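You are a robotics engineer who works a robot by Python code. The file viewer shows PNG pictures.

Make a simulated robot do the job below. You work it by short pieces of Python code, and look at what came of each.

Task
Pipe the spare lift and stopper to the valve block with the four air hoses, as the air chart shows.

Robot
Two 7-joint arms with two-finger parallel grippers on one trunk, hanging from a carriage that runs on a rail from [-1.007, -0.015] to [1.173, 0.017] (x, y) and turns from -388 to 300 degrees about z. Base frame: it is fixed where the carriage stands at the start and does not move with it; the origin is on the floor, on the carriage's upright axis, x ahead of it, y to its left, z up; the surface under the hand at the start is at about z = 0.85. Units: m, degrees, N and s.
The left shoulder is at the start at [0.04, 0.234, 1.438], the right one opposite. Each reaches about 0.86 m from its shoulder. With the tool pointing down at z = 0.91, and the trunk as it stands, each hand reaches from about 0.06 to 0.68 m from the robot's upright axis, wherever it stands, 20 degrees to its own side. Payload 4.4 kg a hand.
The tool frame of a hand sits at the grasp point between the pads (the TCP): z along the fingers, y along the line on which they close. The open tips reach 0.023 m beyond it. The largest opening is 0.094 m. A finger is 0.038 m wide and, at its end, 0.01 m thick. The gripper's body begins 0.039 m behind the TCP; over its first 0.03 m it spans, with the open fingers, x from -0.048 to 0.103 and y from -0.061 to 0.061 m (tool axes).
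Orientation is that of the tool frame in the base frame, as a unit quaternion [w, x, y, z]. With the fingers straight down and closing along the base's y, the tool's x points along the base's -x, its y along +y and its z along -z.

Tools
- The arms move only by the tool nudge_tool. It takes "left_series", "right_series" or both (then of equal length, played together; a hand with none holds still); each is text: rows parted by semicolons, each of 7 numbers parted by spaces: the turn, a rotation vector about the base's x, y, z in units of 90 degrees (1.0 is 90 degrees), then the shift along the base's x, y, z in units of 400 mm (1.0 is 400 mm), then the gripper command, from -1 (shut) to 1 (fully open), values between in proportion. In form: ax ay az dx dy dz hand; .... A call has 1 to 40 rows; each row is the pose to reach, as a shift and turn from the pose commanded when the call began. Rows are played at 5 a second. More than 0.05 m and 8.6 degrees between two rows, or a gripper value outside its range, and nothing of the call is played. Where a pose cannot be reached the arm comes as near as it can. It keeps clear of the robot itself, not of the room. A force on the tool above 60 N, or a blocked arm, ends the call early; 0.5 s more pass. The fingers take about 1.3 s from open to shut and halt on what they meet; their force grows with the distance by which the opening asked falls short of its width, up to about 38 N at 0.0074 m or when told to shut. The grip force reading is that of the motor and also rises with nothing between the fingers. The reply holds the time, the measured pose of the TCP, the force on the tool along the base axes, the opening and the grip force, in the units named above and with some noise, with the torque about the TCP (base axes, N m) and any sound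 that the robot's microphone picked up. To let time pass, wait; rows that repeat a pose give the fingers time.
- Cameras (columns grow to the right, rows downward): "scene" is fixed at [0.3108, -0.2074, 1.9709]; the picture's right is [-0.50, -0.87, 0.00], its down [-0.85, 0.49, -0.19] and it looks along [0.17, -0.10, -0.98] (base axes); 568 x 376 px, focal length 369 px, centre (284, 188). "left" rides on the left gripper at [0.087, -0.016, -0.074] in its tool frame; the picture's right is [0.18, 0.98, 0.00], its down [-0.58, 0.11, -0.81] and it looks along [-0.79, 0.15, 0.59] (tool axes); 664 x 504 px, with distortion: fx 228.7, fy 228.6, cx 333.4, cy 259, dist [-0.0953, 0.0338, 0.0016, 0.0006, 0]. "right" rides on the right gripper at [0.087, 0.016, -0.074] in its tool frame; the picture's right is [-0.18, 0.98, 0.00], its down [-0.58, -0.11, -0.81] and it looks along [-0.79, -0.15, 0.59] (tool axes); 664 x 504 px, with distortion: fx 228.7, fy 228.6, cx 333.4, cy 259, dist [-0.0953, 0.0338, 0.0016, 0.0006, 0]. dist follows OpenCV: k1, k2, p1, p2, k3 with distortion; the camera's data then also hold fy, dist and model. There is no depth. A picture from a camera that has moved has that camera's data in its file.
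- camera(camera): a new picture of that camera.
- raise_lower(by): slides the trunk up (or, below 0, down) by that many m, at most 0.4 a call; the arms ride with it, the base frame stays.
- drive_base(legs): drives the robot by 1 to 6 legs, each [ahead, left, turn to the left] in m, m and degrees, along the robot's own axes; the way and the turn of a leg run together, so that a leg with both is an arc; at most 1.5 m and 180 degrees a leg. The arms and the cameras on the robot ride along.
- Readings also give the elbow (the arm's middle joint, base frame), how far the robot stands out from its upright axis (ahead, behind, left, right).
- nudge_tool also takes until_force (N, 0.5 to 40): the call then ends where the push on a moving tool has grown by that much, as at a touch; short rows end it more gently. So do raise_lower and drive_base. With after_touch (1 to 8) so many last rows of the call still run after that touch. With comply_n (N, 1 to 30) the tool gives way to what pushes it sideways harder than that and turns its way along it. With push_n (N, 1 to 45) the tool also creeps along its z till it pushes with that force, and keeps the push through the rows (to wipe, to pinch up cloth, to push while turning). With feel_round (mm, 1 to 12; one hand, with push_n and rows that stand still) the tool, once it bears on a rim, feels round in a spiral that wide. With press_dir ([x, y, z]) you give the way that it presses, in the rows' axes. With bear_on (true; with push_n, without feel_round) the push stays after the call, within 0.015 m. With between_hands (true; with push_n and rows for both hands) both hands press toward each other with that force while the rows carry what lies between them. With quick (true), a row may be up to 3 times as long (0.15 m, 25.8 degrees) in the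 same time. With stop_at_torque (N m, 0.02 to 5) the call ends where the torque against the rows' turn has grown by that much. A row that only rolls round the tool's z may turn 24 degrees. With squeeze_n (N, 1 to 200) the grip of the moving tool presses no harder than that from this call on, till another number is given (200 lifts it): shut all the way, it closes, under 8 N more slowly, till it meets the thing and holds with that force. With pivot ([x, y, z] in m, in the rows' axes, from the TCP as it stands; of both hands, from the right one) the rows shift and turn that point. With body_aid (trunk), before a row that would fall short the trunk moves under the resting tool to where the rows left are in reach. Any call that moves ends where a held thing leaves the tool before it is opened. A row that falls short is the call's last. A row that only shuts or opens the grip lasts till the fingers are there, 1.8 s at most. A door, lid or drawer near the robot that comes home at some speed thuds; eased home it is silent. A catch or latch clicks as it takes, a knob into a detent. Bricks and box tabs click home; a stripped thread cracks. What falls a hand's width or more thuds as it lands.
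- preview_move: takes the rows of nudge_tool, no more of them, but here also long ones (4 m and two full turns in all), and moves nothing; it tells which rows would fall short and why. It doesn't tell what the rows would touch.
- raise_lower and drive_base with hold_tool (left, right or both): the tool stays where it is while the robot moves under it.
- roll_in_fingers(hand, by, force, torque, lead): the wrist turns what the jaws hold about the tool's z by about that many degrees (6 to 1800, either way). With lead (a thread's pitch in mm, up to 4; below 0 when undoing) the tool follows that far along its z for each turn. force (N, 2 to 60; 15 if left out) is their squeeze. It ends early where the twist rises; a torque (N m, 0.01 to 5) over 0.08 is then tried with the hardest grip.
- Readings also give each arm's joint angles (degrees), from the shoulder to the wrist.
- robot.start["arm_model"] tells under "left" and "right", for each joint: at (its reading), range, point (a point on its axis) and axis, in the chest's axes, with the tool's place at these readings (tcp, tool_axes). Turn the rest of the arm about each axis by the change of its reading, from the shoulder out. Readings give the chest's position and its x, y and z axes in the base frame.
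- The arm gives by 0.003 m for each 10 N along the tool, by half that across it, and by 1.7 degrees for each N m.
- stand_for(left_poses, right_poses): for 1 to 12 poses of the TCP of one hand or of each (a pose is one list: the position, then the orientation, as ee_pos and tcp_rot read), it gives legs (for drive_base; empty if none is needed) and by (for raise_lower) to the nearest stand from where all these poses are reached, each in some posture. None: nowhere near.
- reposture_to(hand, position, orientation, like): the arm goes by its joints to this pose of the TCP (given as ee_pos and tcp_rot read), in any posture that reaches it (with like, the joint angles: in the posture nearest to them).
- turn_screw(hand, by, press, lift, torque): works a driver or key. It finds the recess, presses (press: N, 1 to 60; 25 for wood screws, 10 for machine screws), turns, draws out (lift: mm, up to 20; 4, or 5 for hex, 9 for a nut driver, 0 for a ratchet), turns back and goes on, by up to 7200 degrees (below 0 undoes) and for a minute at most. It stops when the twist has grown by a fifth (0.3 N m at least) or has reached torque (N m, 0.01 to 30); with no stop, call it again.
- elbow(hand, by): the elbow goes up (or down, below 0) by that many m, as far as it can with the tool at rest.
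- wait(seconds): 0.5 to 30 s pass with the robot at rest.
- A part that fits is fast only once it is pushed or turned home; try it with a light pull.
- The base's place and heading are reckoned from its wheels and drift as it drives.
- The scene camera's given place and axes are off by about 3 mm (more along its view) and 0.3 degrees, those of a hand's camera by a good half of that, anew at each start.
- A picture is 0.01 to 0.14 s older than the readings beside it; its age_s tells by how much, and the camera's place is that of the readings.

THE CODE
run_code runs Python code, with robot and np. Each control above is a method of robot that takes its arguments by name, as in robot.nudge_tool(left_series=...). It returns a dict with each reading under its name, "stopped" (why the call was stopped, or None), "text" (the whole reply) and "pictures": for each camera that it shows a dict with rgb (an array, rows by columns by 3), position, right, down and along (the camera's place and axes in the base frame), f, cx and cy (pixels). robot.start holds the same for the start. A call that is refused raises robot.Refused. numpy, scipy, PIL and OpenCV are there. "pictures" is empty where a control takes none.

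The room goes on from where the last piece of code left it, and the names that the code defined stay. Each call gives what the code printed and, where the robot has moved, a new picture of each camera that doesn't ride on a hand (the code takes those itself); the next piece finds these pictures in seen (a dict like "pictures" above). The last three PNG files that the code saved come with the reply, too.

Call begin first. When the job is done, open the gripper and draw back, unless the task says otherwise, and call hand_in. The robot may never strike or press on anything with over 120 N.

Request:
begin()

```text
The code runs in /workdir/runs/start0.
time_s: 0.0
left_ee_pos: [0.4425, -0.0798, 1.1486]
left_tcp_rot: [-0.001, -0.001, 1.0, 0.0]
left_wrist_force: [0.3, 0.1, 0.1]
left_ft_torque: [0.0, -0.01, -0.01]
left_gripper_width: 0.0941
left_gripper_force: 0.0
left_joint angles: [70.0, 6.3, -87.1, 93.8, 70.2, -91.9, 86.7]
left_elbow: [0.3937, 0.2423, 1.3118]
right_ee_pos: [0.3746, -0.4986, 1.2228]
right_tcp_rot: [-0.001, -0.001, 1.0, 0.0]
right_wrist_force: [-0.1, -0.8, 0.3]
right_ft_torque: [0.0, 0.02, 0.01]
right_gripper_width: 0.094
right_gripper_force: 0.1
right_joint angles: [5.5, 90.4, -15.0, 115.3, 86.3, -81.3, 25.4]
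right_elbow: [0.07, -0.6092, 1.4353]
trunk travel left (down, up): [-0.575, 0.195]
robot x, y, heading: [0.0057, 0.0017, 0.1]
stands out: [0.493, 0.094, 0.308, 0.676]
chest position: [0.0012, 0.0002, 1.438]
chest axes: [[1.0, 0.0, 0.0], [0.0, 1.0, 0.0], [0.0, 0.0, 1.0]]
at 0 s; pictures: scene
```

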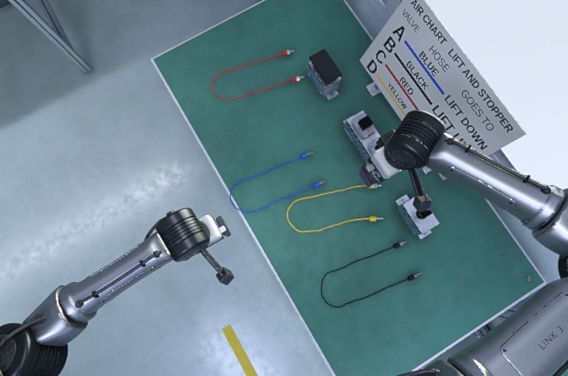

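```python
from PIL import Image
import json
print(robot.start.keys())
print(robot.start['arm_model'])
P={}
for c in ['scene','left','right']:
    r=robot.camera(camera=c)
    p=r['pictures'][c]
    P[c]=p
    print({k:v for k,v in p.items() if k!='rgb'})
    im=Image.fromarray(p['rgb'])
    im=im.resize((im.width*2,im.height*2),Image.LANCZOS)
    im.save(f'{c}.png')
```

```text
dict_keys(['stopped', 'text', 'time_s', 'left_ee_pos', 'left_tcp_rot', 'left_wrist_force', 'left_ft_torque', 'left_gripper_width', 'left_gripper_force', 'left_joint angles', 'left_elbow', 'right_ee_pos', 'right_tcp_rot', 'right_wrist_force', 'right_ft_torque', 'right_gripper_width', 'right_gripper_force', 'right_joint angles', 'right_elbow', 'trunk travel left (down, up)', 'robot x, y, heading', 'stands out', 'chest position', 'chest axes', 'pictures', 'arm_model'])
{'left': {'at': [70.02, 6.28, -87.1, 93.79, 70.22, -91.89, 86.74], 'range': [[-66.0, 170.0], [-23.0, 147.0], [-147.0, 147.0], [2.0, 144.0], [-164.0, 164.0], [-115.0, 115.0], [-172.0, 172.0]], 'point': [[0.04, 0.1614, 0.0], [0.04, 0.2343, 0.0], [0.145, 0.2466, -0.0381], [0.3936, 0.2443, -0.1269], [0.429, 0.1417, -0.134], [0.4419, -0.0791, -0.1268], [0.4419, -0.0791, -0.1818]], 'axis': [[0.0, -1.0, 0.0], [0.3417, 0.0, 0.9398], [-0.9342, -0.1095, 0.3396], [-0.336, -0.0502, -0.9405], [-0.058, 0.9978, -0.0325], [-0.9983, -0.058, 0.0], [0.0, -0.0005, 1.0]], 'slides': [False, False, False, False, False, False, False], 'tcp': [0.4419, -0.079, -0.2888], 'tool_axes': [[-1.0, -0.0012, 0.0], [-0.0012, 1.0, 0.0005], [0.0, 0.0005, -1.0]]}, 'right': {'at': [5.55, 90.39, -14.95, 115.26, 86.3, -81.34, 25.43], 'range': [[-66.0, 170.0], [-23.0, 147.0], [-147.0, 147.0], [2.0, 144.0], [-164.0, 164.0], [-115.0, 115.0], [-172.0, 172.0]], 'point': [[0.04, -0.1614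, 0.0], [0.04, -0.2344, 0.0], [0.0399, -0.3467, 0.0008], [0.0706, -0.6089, -0.0025], [0.1767, -0.5929, -0.0202], [0.3743, -0.4988, -0.0536], [0.3743, -0.4988, -0.1086]], 'axis': [[0.0, -1.0, 0.0], [-0.9953, 0.0, -0.0967], [-0.0007, -1.0, 0.0068], [0.1634, 0.0066, 0.9865], [0.8925, 0.4252, -0.1506], [0.4301, -0.9028, 0.0002], [0.0, -0.0003, -1.0]], 'slides': [False, False, False, False, False, False, False], 'tcp': [0.3743, -0.4989, -0.2156], 'tool_axes': [[-1.0, -0.0008, 0.0], [-0.0008, 1.0, -0.0003], [0.0, -0.0003, -1.0]]}}
{'position': array([ 0.3108, -0.2074,  1.9709]), 'right': array([-0.4977, -0.8674,  0.    ]), 'down': array([-0.8514,  0.4885, -0.1912]), 'along': array([ 0.1659, -0.0952, -0.9815]), 'f': 369.3, 'cx': 284.0, 'cy': 188.0, 'age_s': 0.103}
{'position': array([ 0.3556, -0.0964,  1.2242]), 'right': array([-0.1866,  0.9824, -0.0011]), 'down': array([0.5819, 0.1114, 0.8055]), 'along': array([ 0.7915,  0.1497, -0.5924]), 'f': 228.7, 'cx': 333.4, 'cy': 259.0, 'fy': 228.6, 'dist': array([-0.0953,  0.0338,  0.0016,  0.0006,  0.    ]), 'model': 'radial', 'age_s': 0.122}
{'position': array([ 0.2878, -0.4825,  1.2964]), 'right': array([1.829e-01, 9.832e-01, 3.000e-04]), 'down': array([ 0.5818, -0.1085,  0.8061]), 'along': array([ 0.7925, -0.1472, -0.5918]), 'f': 228.7, 'cx': 333.4, 'cy': 259.0, 'fy': 228.6, 'dist': array([-0.0953,  0.0338,  0.0016,  0.0006,  0.    ]), 'model': 'radial', 'age_s': 0.116}
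at 0 s; pictures: scene.png, left.png, right.png
```

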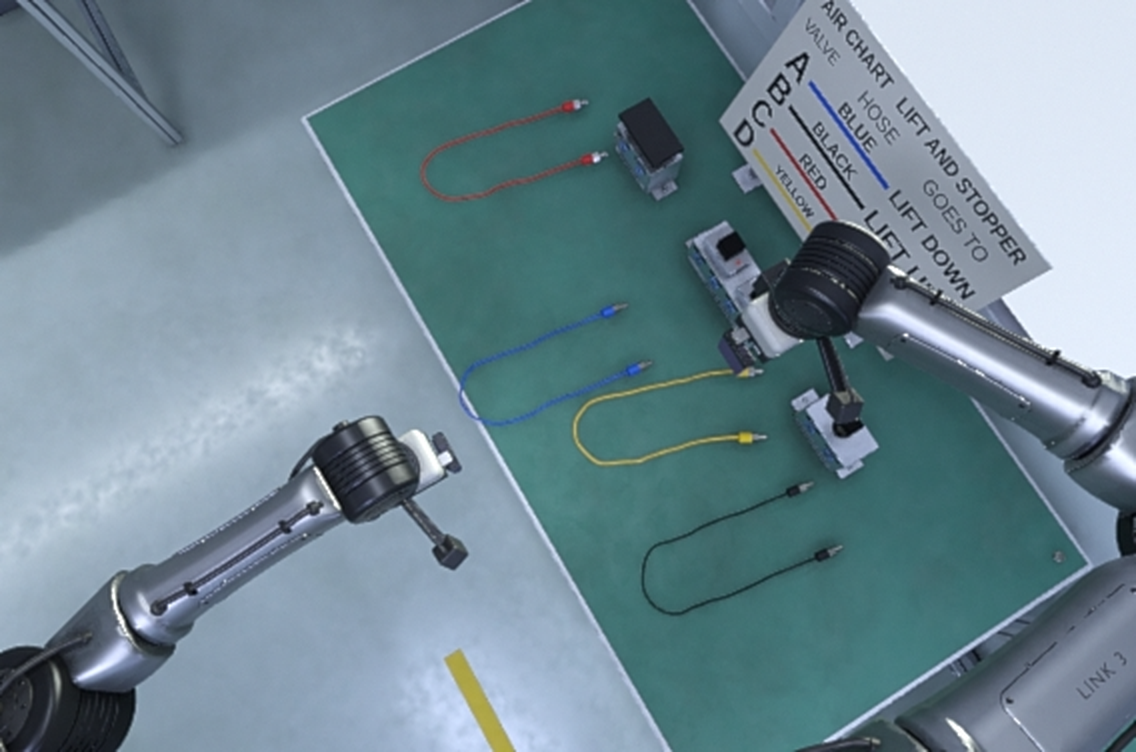

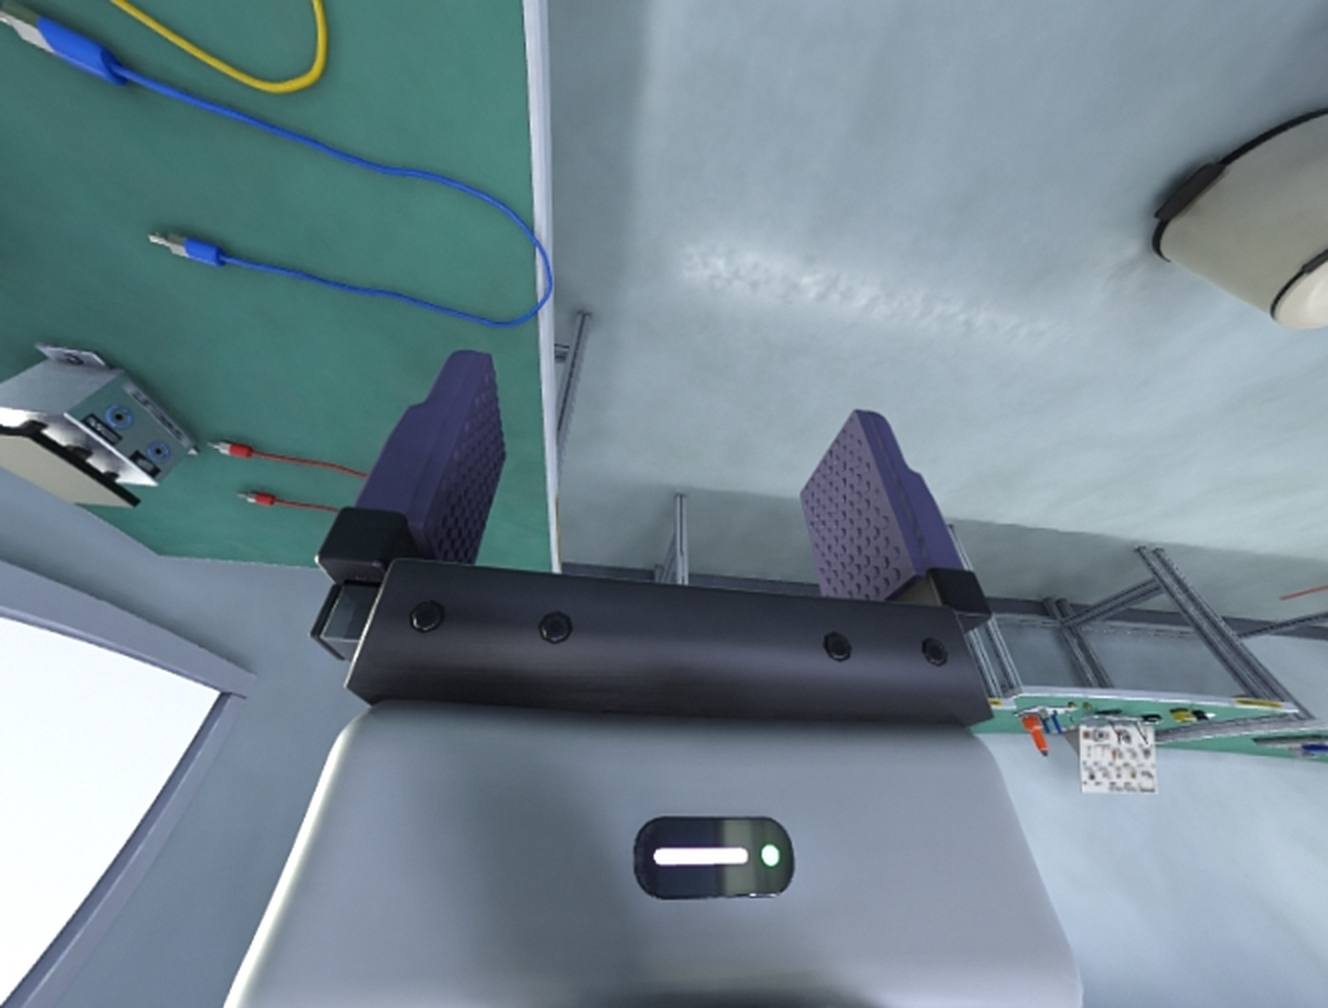

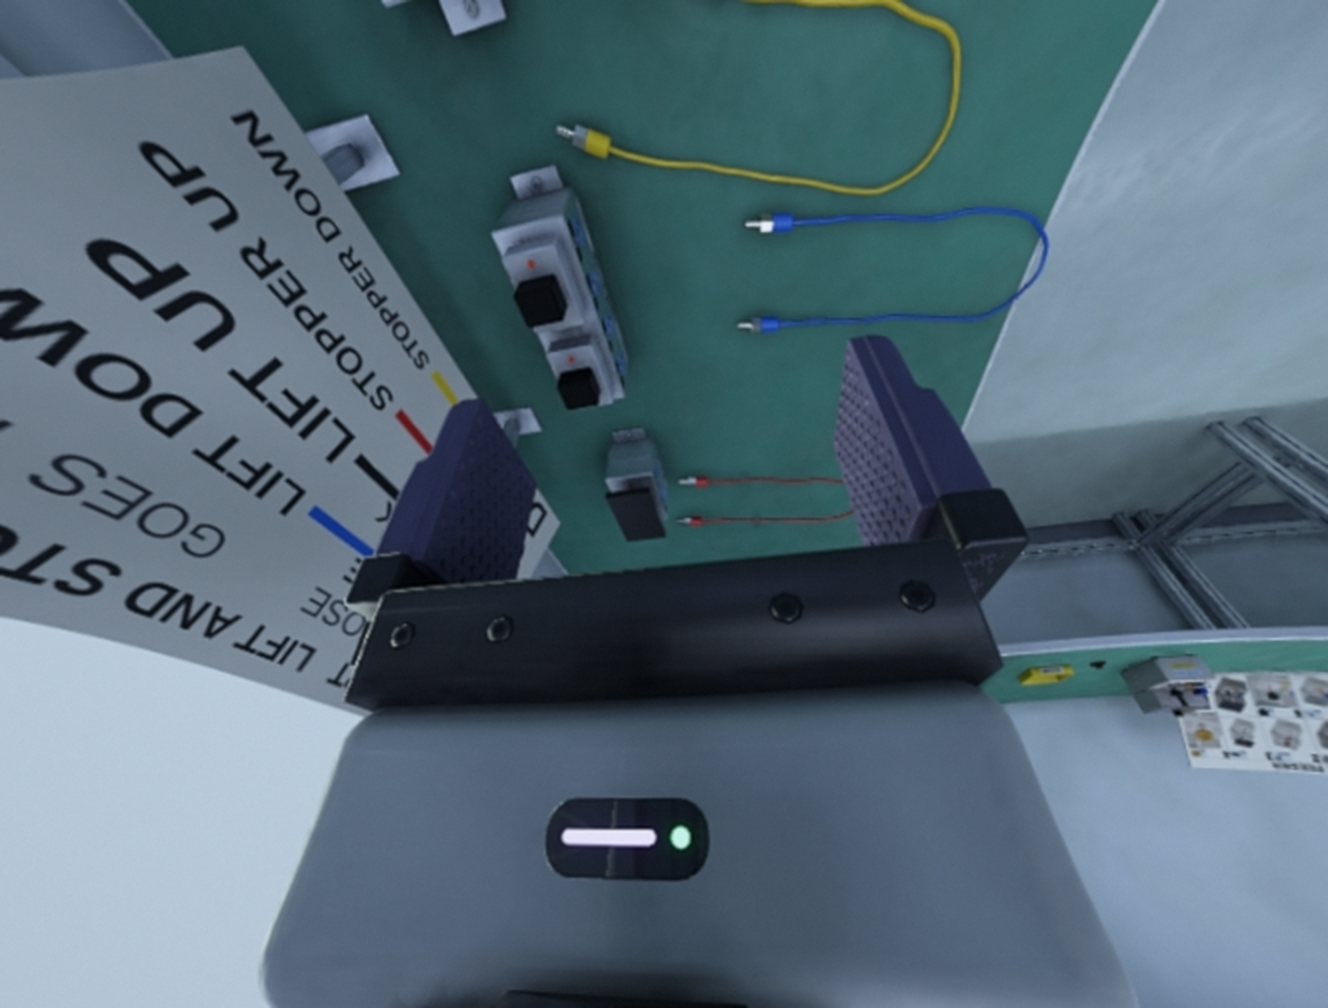

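```python
import cv2
from scipy.spatial.transform import Rotation as Rot
np.set_printoptions(precision=4,suppress=True,linewidth=160)
def Kof(p):
    return np.array([[p['f'],0,p['cx']],[0,p.get('fy',p['f']),p['cy']],[0,0,1.]]), np.array(p.get('dist',np.zeros(5)),float)
def Rc(p):
    M=np.array([p['right'],p['down'],p['along']],float).T
    U,_,V=np.linalg.svd(M); return U@V
def ray(p,u,v):
    K,d=Kof(p)
    n=cv2.undistortPointsIter(np.array([[[u,v]]],float),K,d,None,None,(cv2.TERM_CRITERIA_COUNT|cv2.TERM_CRITERIA_EPS,100,1e-9))[0,0]
    w=Rc(p)@np.array([n[0],n[1],1.]); return np.array(p['position'],float),w/np.linalg.norm(w)
def onz(p,u,v,z):
    o,w=ray(p,u,v); return o+w*(z-o[2])/w[2]
def proj(p,X):
    K,d=Kof(p); X=np.atleast_2d(np.array(X,float))
    c=(X-np.array(p['position']))@Rc(p)
    return cv2.projectPoints(c,np.zeros(3),np.zeros(3),K,d)[0][:,0]
def tri(obs):
    A=np.zeros((3,3));b=np.zeros(3)
    rs=[ray(*o) for o in obs]
    for o,w in rs:
        M=np.eye(3)-np.outer(w,w);A+=M;b+=M@o
    X=np.linalg.solve(A,b)
    return X,[float(np.linalg.norm(np.cross(X-o,w))) for o,w in rs]
s=P['scene']
for n,(u,v) in dict(red1=(572,106),red2=(590,159),blue1=(608,312),blue2=(634,369),yel1=(742,373),yel2=(746,438),blk1=(794,491),blk2=(823,555),corner=(304,120),edge=(668,750),corner2=(1092,567),lift=(640,165),valveA=(690,260),stop=(815,440),chartfoot=(745,180),redloop=(422,170),blueloop=(460,400),yelloop=(575,430),blkloop=(645,580)).items():
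    print(n,onz(s,u/2,v/2,0.856))
print(tri([(s,608/2,312/2),(P['left'],205/2,252/2),(P['right'],767/2,324/2)]))
print(tri([(s,634/2,369/2),(P['left'],82/2,52/2),(P['right'],783/2,223/2)]))
print('chart',tri([(s,720/2,121/2),(P['right'],559/2,522/2)]))
print('chart2',onz(s,1052/2,268/2,1.1))
```

```text
red1 [ 0.891  -0.5479  0.856 ]
red2 [ 0.7941 -0.5261  0.856 ]
blue1 [ 0.5565 -0.4205  0.856 ]
blue2 [ 0.4581 -0.4092  0.856 ]
yel1 [ 0.37   -0.5501  0.856 ]
yel2 [ 0.2823 -0.5016  0.856 ]
blk1 [ 0.1796 -0.5211  0.856 ]
blk2 [ 0.0806 -0.507   0.856 ]
corner [ 1.089  -0.1519  0.856 ]
edge [-0.0331 -0.1715  0.856 ]
corner2 [-0.1297 -0.8392  0.856 ]
lift [ 0.7445 -0.5914  0.856 ]
valveA [ 0.5655 -0.5767  0.856 ]
stop [ 0.2278 -0.5904  0.856 ]
chartfoot [ 0.6372 -0.7256  0.856 ]
redloop [ 0.9134 -0.2794  0.856 ]
blueloop [ 0.5489 -0.1538  0.856 ]
yelloop [ 0.4216 -0.2832  0.856 ]
blkloop [ 0.1802 -0.262   0.856 ]
(array([ 0.5595, -0.4234,  0.8586]), [0.004674671365563657, 0.004884307994431087, 0.0035287754446194676])
(array([ 0.4605, -0.4097,  0.8621]), [0.0034986572385105872, 0.004305231287424497, 0.0018359173662237296])
chart (array([ 0.6985, -0.6888,  0.9776]), [0.001323652086611872, 0.0013236520866118694])
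chart2 [ 0.2781 -0.8787  1.1   ]
at 0 s; pictures: none, as the robot has not moved
```

```python
import time
S={'r':robot.start}
G={'left':1.0,'right':1.0}
def q2R(q): return Rot.from_quat([q[1],q[2],q[3],q[0]]).as_matrix()
def R2q(R):
    q=Rot.from_matrix(R).as_quat(); return [q[3],q[0],q[1],q[2]]
def upd(r):
    if 'left_ee_pos' in r: S['r']=r
    return r
def pose(h,r=None):
    r=r or S['r']; return np.array(r[h+'_ee_pos'],float),q2R(r[h+'_tcp_rot'])
def brief(r,h=None):
    for hh in ([h] if h else ['left','right']):
        print(hh,'t',r['time_s'],'pos',r[hh+'_ee_pos'],'q',r[hh+'_tcp_rot'],'F',r[hh+'_wrist_force'],'T',r[hh+'_ft_torque'],'w',r[hh+'_gripper_width'],'gf',r[hh+'_gripper_force'])
    if r['stopped']: print('STOPPED:',r['stopped'])
    ex=[l for l in r['text'].split('\n') if not l.startswith(('left_','right_','time_s','trunk travel','robot x','stands out','chest '))]
    if ex: print(' | '.join(ex))
def rowtxt(rv,d,g):
    return ' '.join(f'{x:.6f}' for x in list(np.array(rv)/(np.pi/2))+list(np.array(d)/0.4)+[g])
def rows_to(h,pos=None,R=None,g=None,step=0.03,astep=6,n=None,hold=0):
    p0,R0=pose(h)
    d=np.zeros(3) if pos is None else np.array(pos)-p0
    rv=np.zeros(3) if R is None else Rot.from_matrix(R@R0.T).as_rotvec()
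    if g is None: g=G[h]
    if n is None: n=int(max(1,np.ceil(np.linalg.norm(d)/step),np.ceil(np.degrees(np.linalg.norm(rv))/astep)))
    return [rowtxt(rv*k/n,d*k/n,g) for k in range(1,n+1)]+[rowtxt(rv,d,g)]*hold
def move(h,pos=None,R=None,g=None,step=0.03,astep=6,hold=0,quiet=False,**kw):
    rows=rows_to(h,pos,R,g,step,astep,hold=hold)
    if g is not None: G[h]=g
    r=upd(robot.nudge_tool(**{h+'_series':';'.join(rows)},**kw))
    if not quiet or r['stopped']: brief(r,h)
    return r
def prev(h,pos=None,R=None):
    rows=rows_to(h,pos,R,None,0.04,8)
    r=robot.preview_move(**{h+'_series':';'.join(rows)}); print(r['text']); return r
def gw(w): return float(np.clip(w/0.094*2-1,-1,1))
def snap(c,name=None,scale=2,rot=False):
    p=robot.camera(camera=c)['pictures'][c]
    if name:
        im=Image.fromarray(p['rgb']); im=im.resize((im.width*scale,im.height*scale),Image.LANCZOS)
        if rot: im=im.rotate(180)
        im.save(name+'.png')
    return p
r=move('right',[0.36,-0.30,1.22])
print(r['text'])
r=upd(robot.drive_base(legs=[[0.40,0,0]]))
print(r['text'])
```

```text
right t 2.0 pos [0.3582, -0.3, 1.2183] q [-0.001, -0.001, 1.0, -0.001] F [0.0, 0.0, 0.4] T [0.04, 0.02, 0.0] w 0.094 gf 0.0
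right joints allow a turn about the tool's z of: [110.0, -230.0]
time_s: 2.0
left_ee_pos: [0.4423, -0.08, 1.1483]
left_tcp_rot: [-0.001, -0.001, 1.0, 0.0]
left_wrist_force: [-0.1, 0.7, -0.1]
left_ft_torque: [0.05, -0.03, 0.01]
left_gripper_width: 0.0941
left_gripper_force: 0.0
left_joint angles: [69.9, 6.3, -87.2, 93.7, 70.2, -91.8, 86.7]
left_elbow: [0.3954, 0.241, 1.3093]
right_ee_pos: [0.3582, -0.3, 1.2183]
right_tcp_rot: [-0.001, -0.001, 1.0, -0.001]
right_wrist_force: [0.0, 0.0, 0.4]
right_ft_torque: [0.04, 0.02, 0.0]
right_gripper_width: 0.094
right_gripper_force: 0.0
right_joint angles: [40.2, 64.0, -43.6, 134.6, 75.5, -103.4, 60.4]
right_elbow: [0.1761, -0.56, 1.3143]
right joints allow a turn about the tool's z of: [110.0, -230.0]
trunk travel left (down, up): [-0.575, 0.195]
robot x, y, heading: [0.0057, 0.0017, 0.1]
stands out: [0.493, 0.094, 0.308, 0.64]
chest position: [0.0005, 0.0002, 1.4393]
chest axes: [[1.0, -0.0001, -0.0001], [0.0001, 1.0, -0.0001], [0.0001, 0.0001, 1.0]]
time_s: 4.6
left_ee_pos: [0.8398, -0.0726, 1.1482]
left_tcp_rot: [-0.001, -0.001, 1.0, 0.0]
left_wrist_force: [0.5, -0.5, -0.4]
left_ft_torque: [0.05, -0.01, 0.01]
left_gripper_width: 0.0941
left_gripper_force: 0.0
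left_joint angles: [70.0, 6.3, -87.1, 93.7, 70.2, -91.8, 86.7]
left_elbow: [0.7936, 0.2506, 1.3127]
right_ee_pos: [0.7576, -0.2943, 1.2199]
right_tcp_rot: [-0.001, -0.002, 1.0, 0.0]
right_wrist_force: [0.7, 0.6, 0.2]
right_ft_torque: [0.01, -0.01, 0.0]
right_gripper_width: 0.094
right_gripper_force: 0.0
right_joint angles: [40.2, 64.1, -43.5, 134.7, 75.7, -103.4, 60.4]
right_elbow: [0.5737, -0.5568, 1.3138]
trunk travel left (down, up): [-0.576, 0.194]
robot x, y, heading: [0.3968, 0.0029, 0.2]
stands out: [0.493, 0.094, 0.307, 0.641]
chest position: [0.3979, 0.0053, 1.4389]
chest axes: [[1.0, 0.0014, -0.0004], [-0.0014, 1.0, -0.0002], [0.0004, 0.0002, 1.0]]
at 5 s; pictures: scene
```

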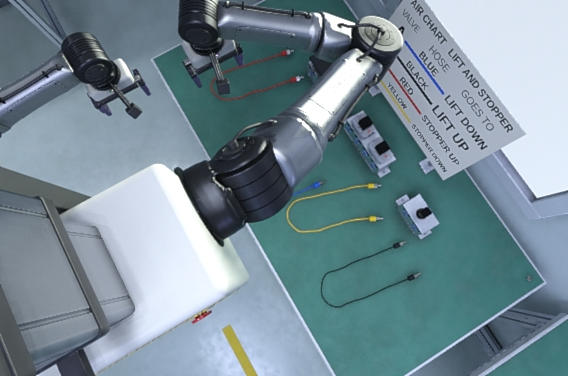

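```python
im=Image.fromarray(seen['scene']['rgb']).crop((330,0,540,250)).resize((210*5,250*5),Image.LANCZOS); im.save('chart.png')
r=upd(robot.drive_base(legs=[[0,0,-90]]))
print(r['text'])
pl=snap('left','left',rot=True);pr=snap('right','right',rot=True)
```

```text
time_s: 8.8
left_ee_pos: [0.3203, -0.4367, 1.15]
left_tcp_rot: [0.001, 0.705, 0.709, 0.001]
left_wrist_force: [-0.1, -0.1, 0.0]
left_ft_torque: [-0.04, -0.01, 0.02]
left_gripper_width: 0.0941
left_gripper_force: 0.1
left_joint angles: [70.0, 6.3, -87.2, 93.7, 70.2, -91.9, 86.7]
left_elbow: [0.6413, -0.3863, 1.3124]
right_ee_pos: [0.0989, -0.3546, 1.2203]
right_tcp_rot: [0.0, 0.707, 0.708, 0.001]
right_wrist_force: [0.5, 0.0, 0.4]
right_ft_torque: [-0.01, -0.02, -0.01]
right_gripper_width: 0.094
right_gripper_force: 0.0
right_joint angles: [40.1, 64.1, -43.4, 134.7, 75.7, -103.4, 60.4]
right_elbow: [-0.1652, -0.1728, 1.314]
trunk travel left (down, up): [-0.576, 0.194]
robot x, y, heading: [0.3994, 0.0073, -89.9]
stands out: [0.493, 0.094, 0.308, 0.64]
chest position: [0.398, 0.0054, 1.4389]
chest axes: [[0.0017, -1.0, 0.0], [1.0, 0.0017, 0.0], [0.0, 0.0, 1.0]]
at 9 s; pictures: scene, chart.png, left.png, right.png
```

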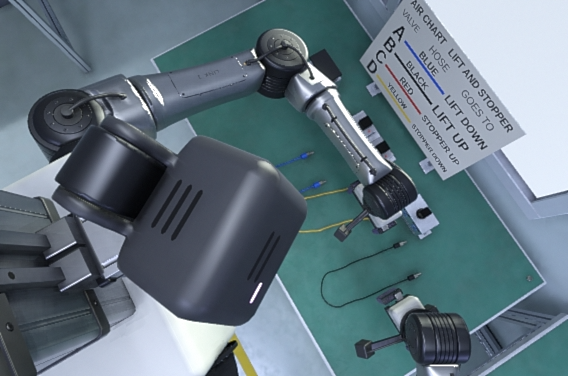

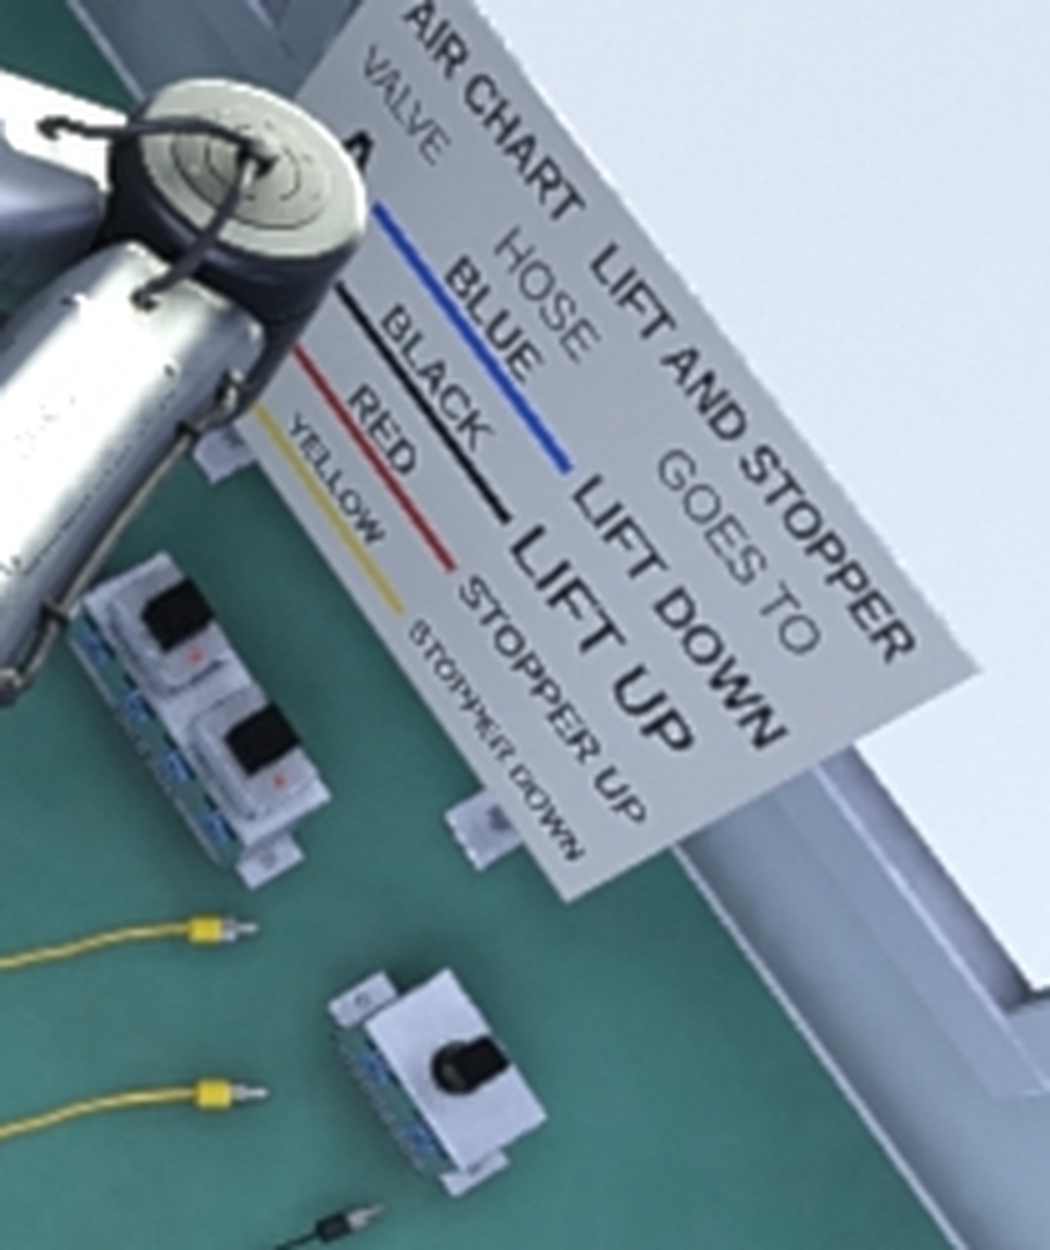

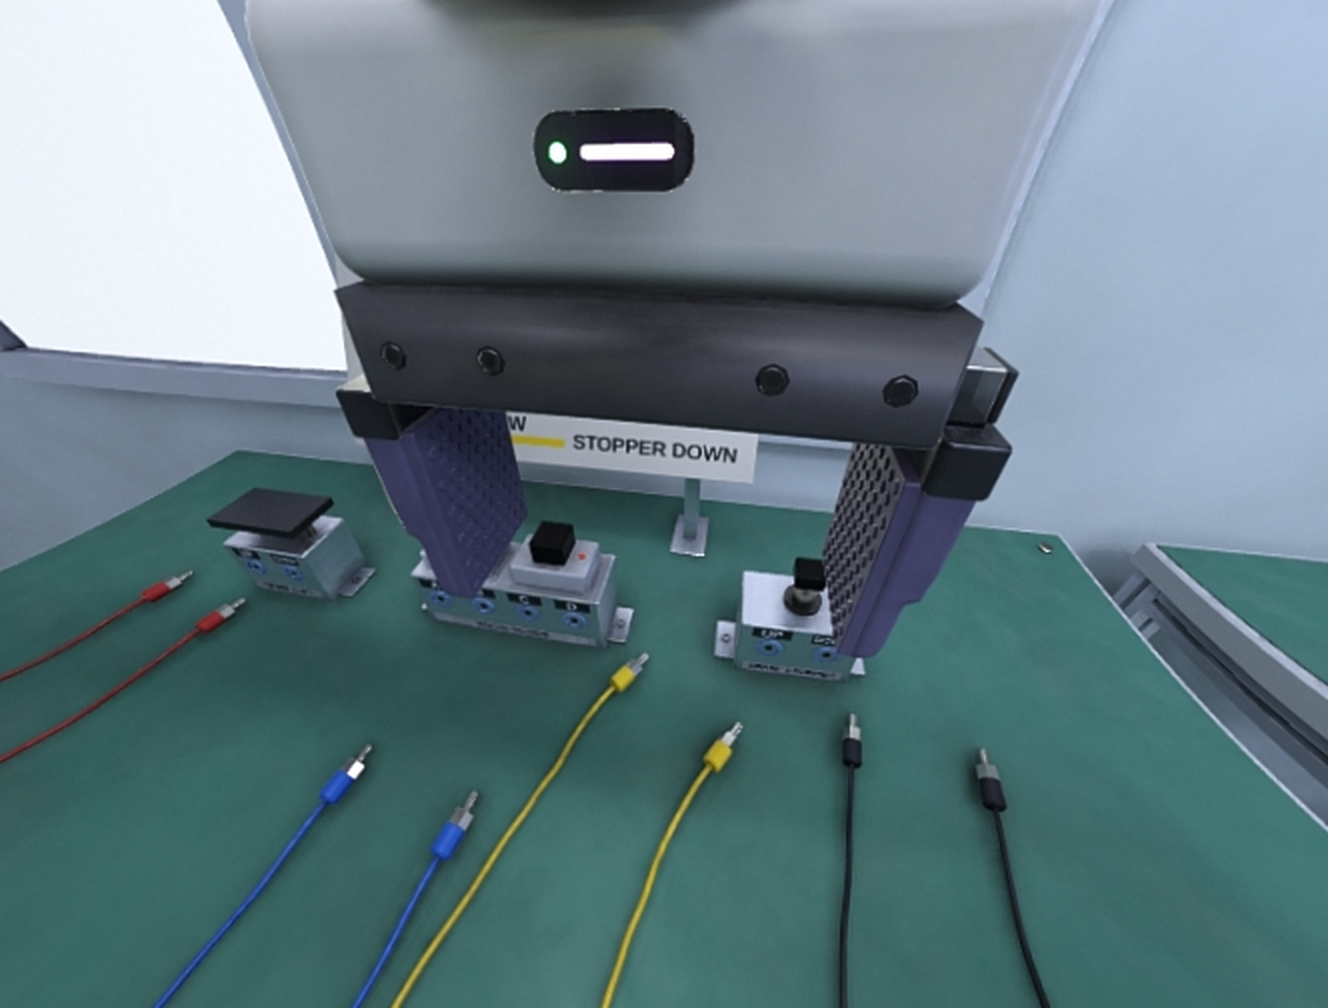

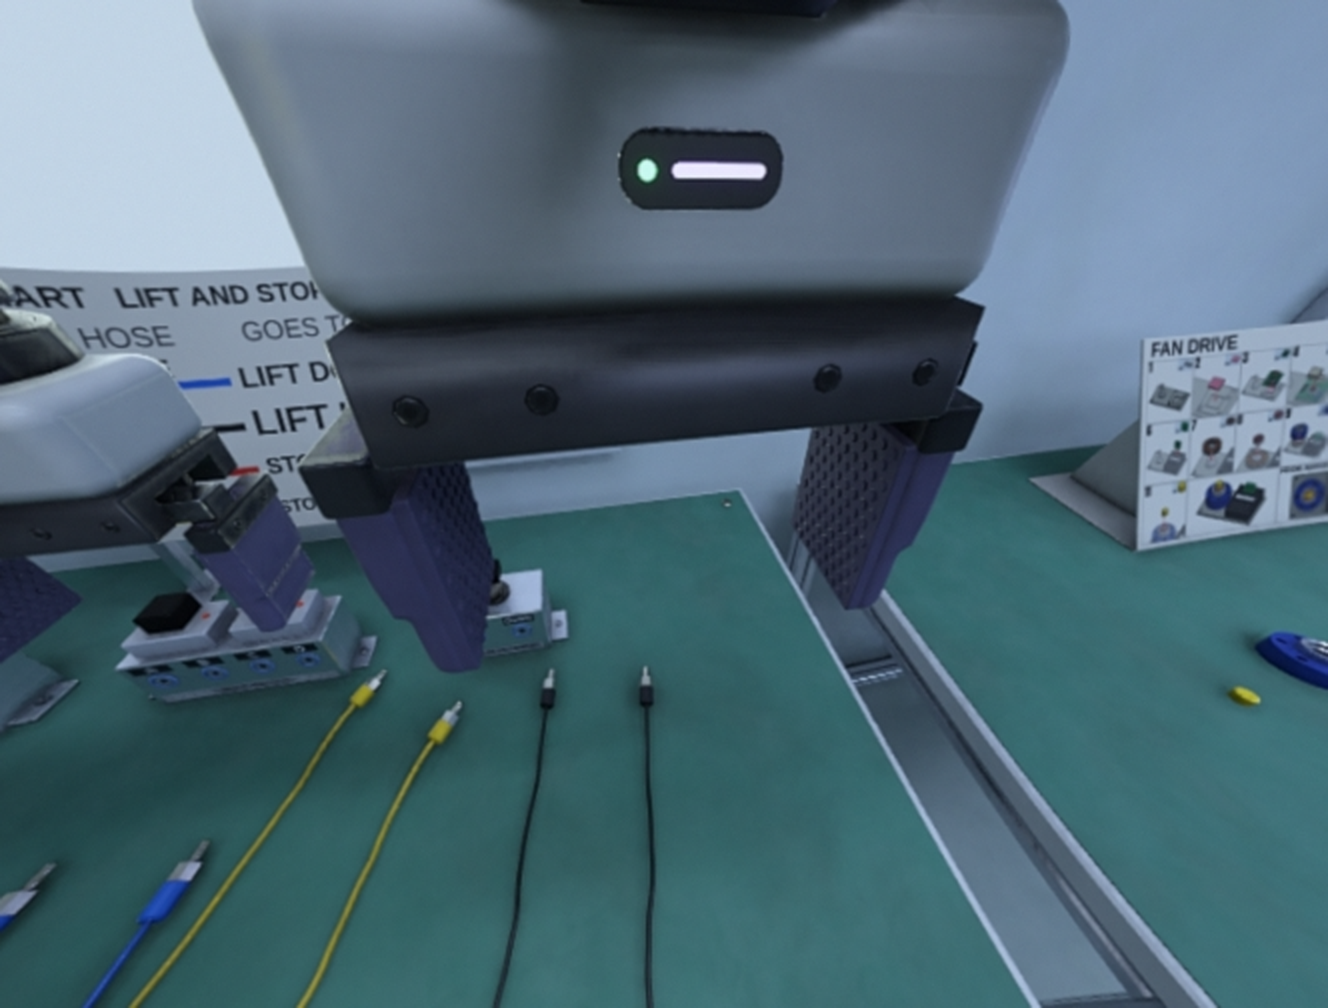

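```python
r=upd(robot.raise_lower(by=-0.12)); brief(r)
def Rtool(yaw=0,tilt=0):
    # tool down, x toward +y (camera on the robot's side); tilt>0: fingers lean toward -y; yaw about base z
    R0=np.array([[0,1,0],[1,0,0],[0,0,-1.]]).T
    return Rot.from_euler('z',yaw,degrees=True).as_matrix()@Rot.from_euler('x',-tilt,degrees=True).as_matrix()@R0
print(Rtool(0,20))
move('left',[0.48,-0.50,0.98],Rtool())
move('left',[0.48,-0.53,0.93],Rtool())
V=[]
p=snap('left','left',rot=True);V.append(p)
```

```text
left t 10.8 pos [0.321, -0.4361, 1.03] q [0.0, 0.705, 0.709, 0.0] F [0.6, -0.7, -0.6] T [-0.05, 0.0, 0.01] w 0.0941 gf 0.1
right t 10.8 pos [0.0999, -0.354, 1.1004] q [0.001, 0.706, 0.708, 0.0] F [0.8, 0.4, -0.1] T [0.0, -0.03, 0.01] w 0.094 gf 0.1
[[ 0.      1.      0.    ]
 [ 0.9397  0.     -0.342 ]
 [-0.342   0.     -0.9397]]
left t 12.5 pos [0.4799, -0.4981, 0.9783] q [0.0, 0.706, 0.708, -0.001] F [-0.7, -0.2, 0.1] T [0.03, 0.0, 0.0] w 0.0941 gf 0.1
left joints allow a turn about the tool's z of: [240.0, -130.0]
left t 13.4 pos [0.4802, -0.5319, 0.9316] q [-0.001, 0.709, 0.705, 0.001] F [-0.4, 0.6, -0.2] T [0.01, 0.0, 0.0] w 0.0941 gf 0.1
left joints allow a turn about the tool's z of: [230.0, -160.0]
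at 13 s; pictures: scene, left.png
```

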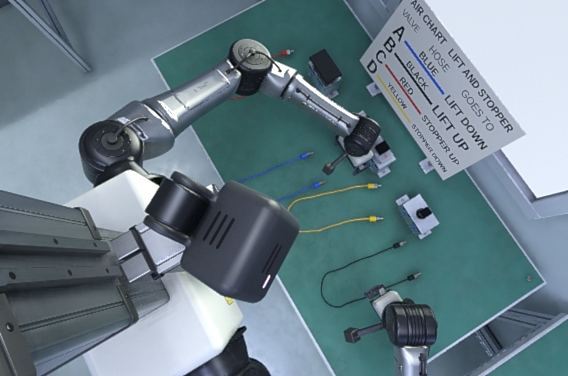

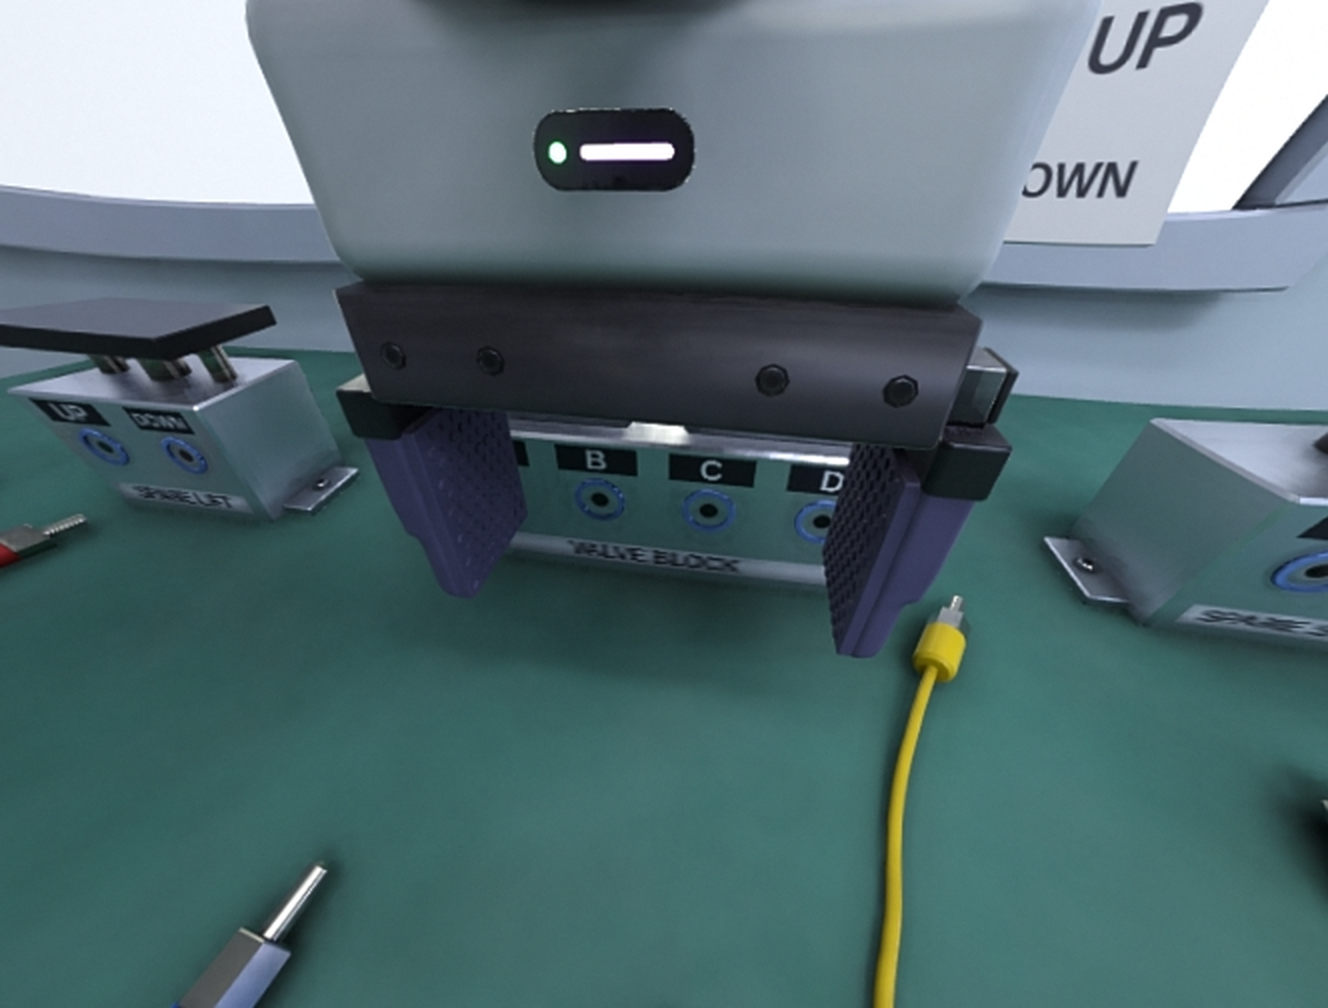

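```python
def settle(s=0.5):
    return upd(robot.wait(seconds=s))
r=settle(); brief(r,'left')
V=[snap('left')]
move('left',[0.525,-0.50,0.95],Rtool(),quiet=True);settle();V.append(snap('left','v1',rot=True))
move('left',[0.44,-0.52,0.95],Rtool(),quiet=True);settle();V.append(snap('left','v2',rot=True))
move('left',[0.48,-0.53,0.98],Rtool(0,-15),quiet=True);settle();V.append(snap('left','v3',rot=True))
brief(S['r'])
```

```text
left t 13.9 pos [0.4801, -0.5318, 0.9318] q [0.0, 0.709, 0.705, 0.0] F [0.0, -1.2, -0.1] T [0.0, -0.02, 0.01] w 0.0941 gf 0.0
left t 18.3 pos [0.48, -0.53, 0.9818] q [-0.096, 0.703, 0.699, 0.094] F [0.2, -0.1, 0.6] T [0.02, 0.01, -0.02] w 0.0941 gf 0.0
right t 18.3 pos [0.0988, -0.3531, 1.0997] q [0.0, 0.706, 0.708, 0.0] F [-0.6, -0.6, -1.1] T [0.0, 0.01, -0.03] w 0.094 gf 0.0
at 18 s; pictures: scene, v1.png, v2.png, v3.png
```

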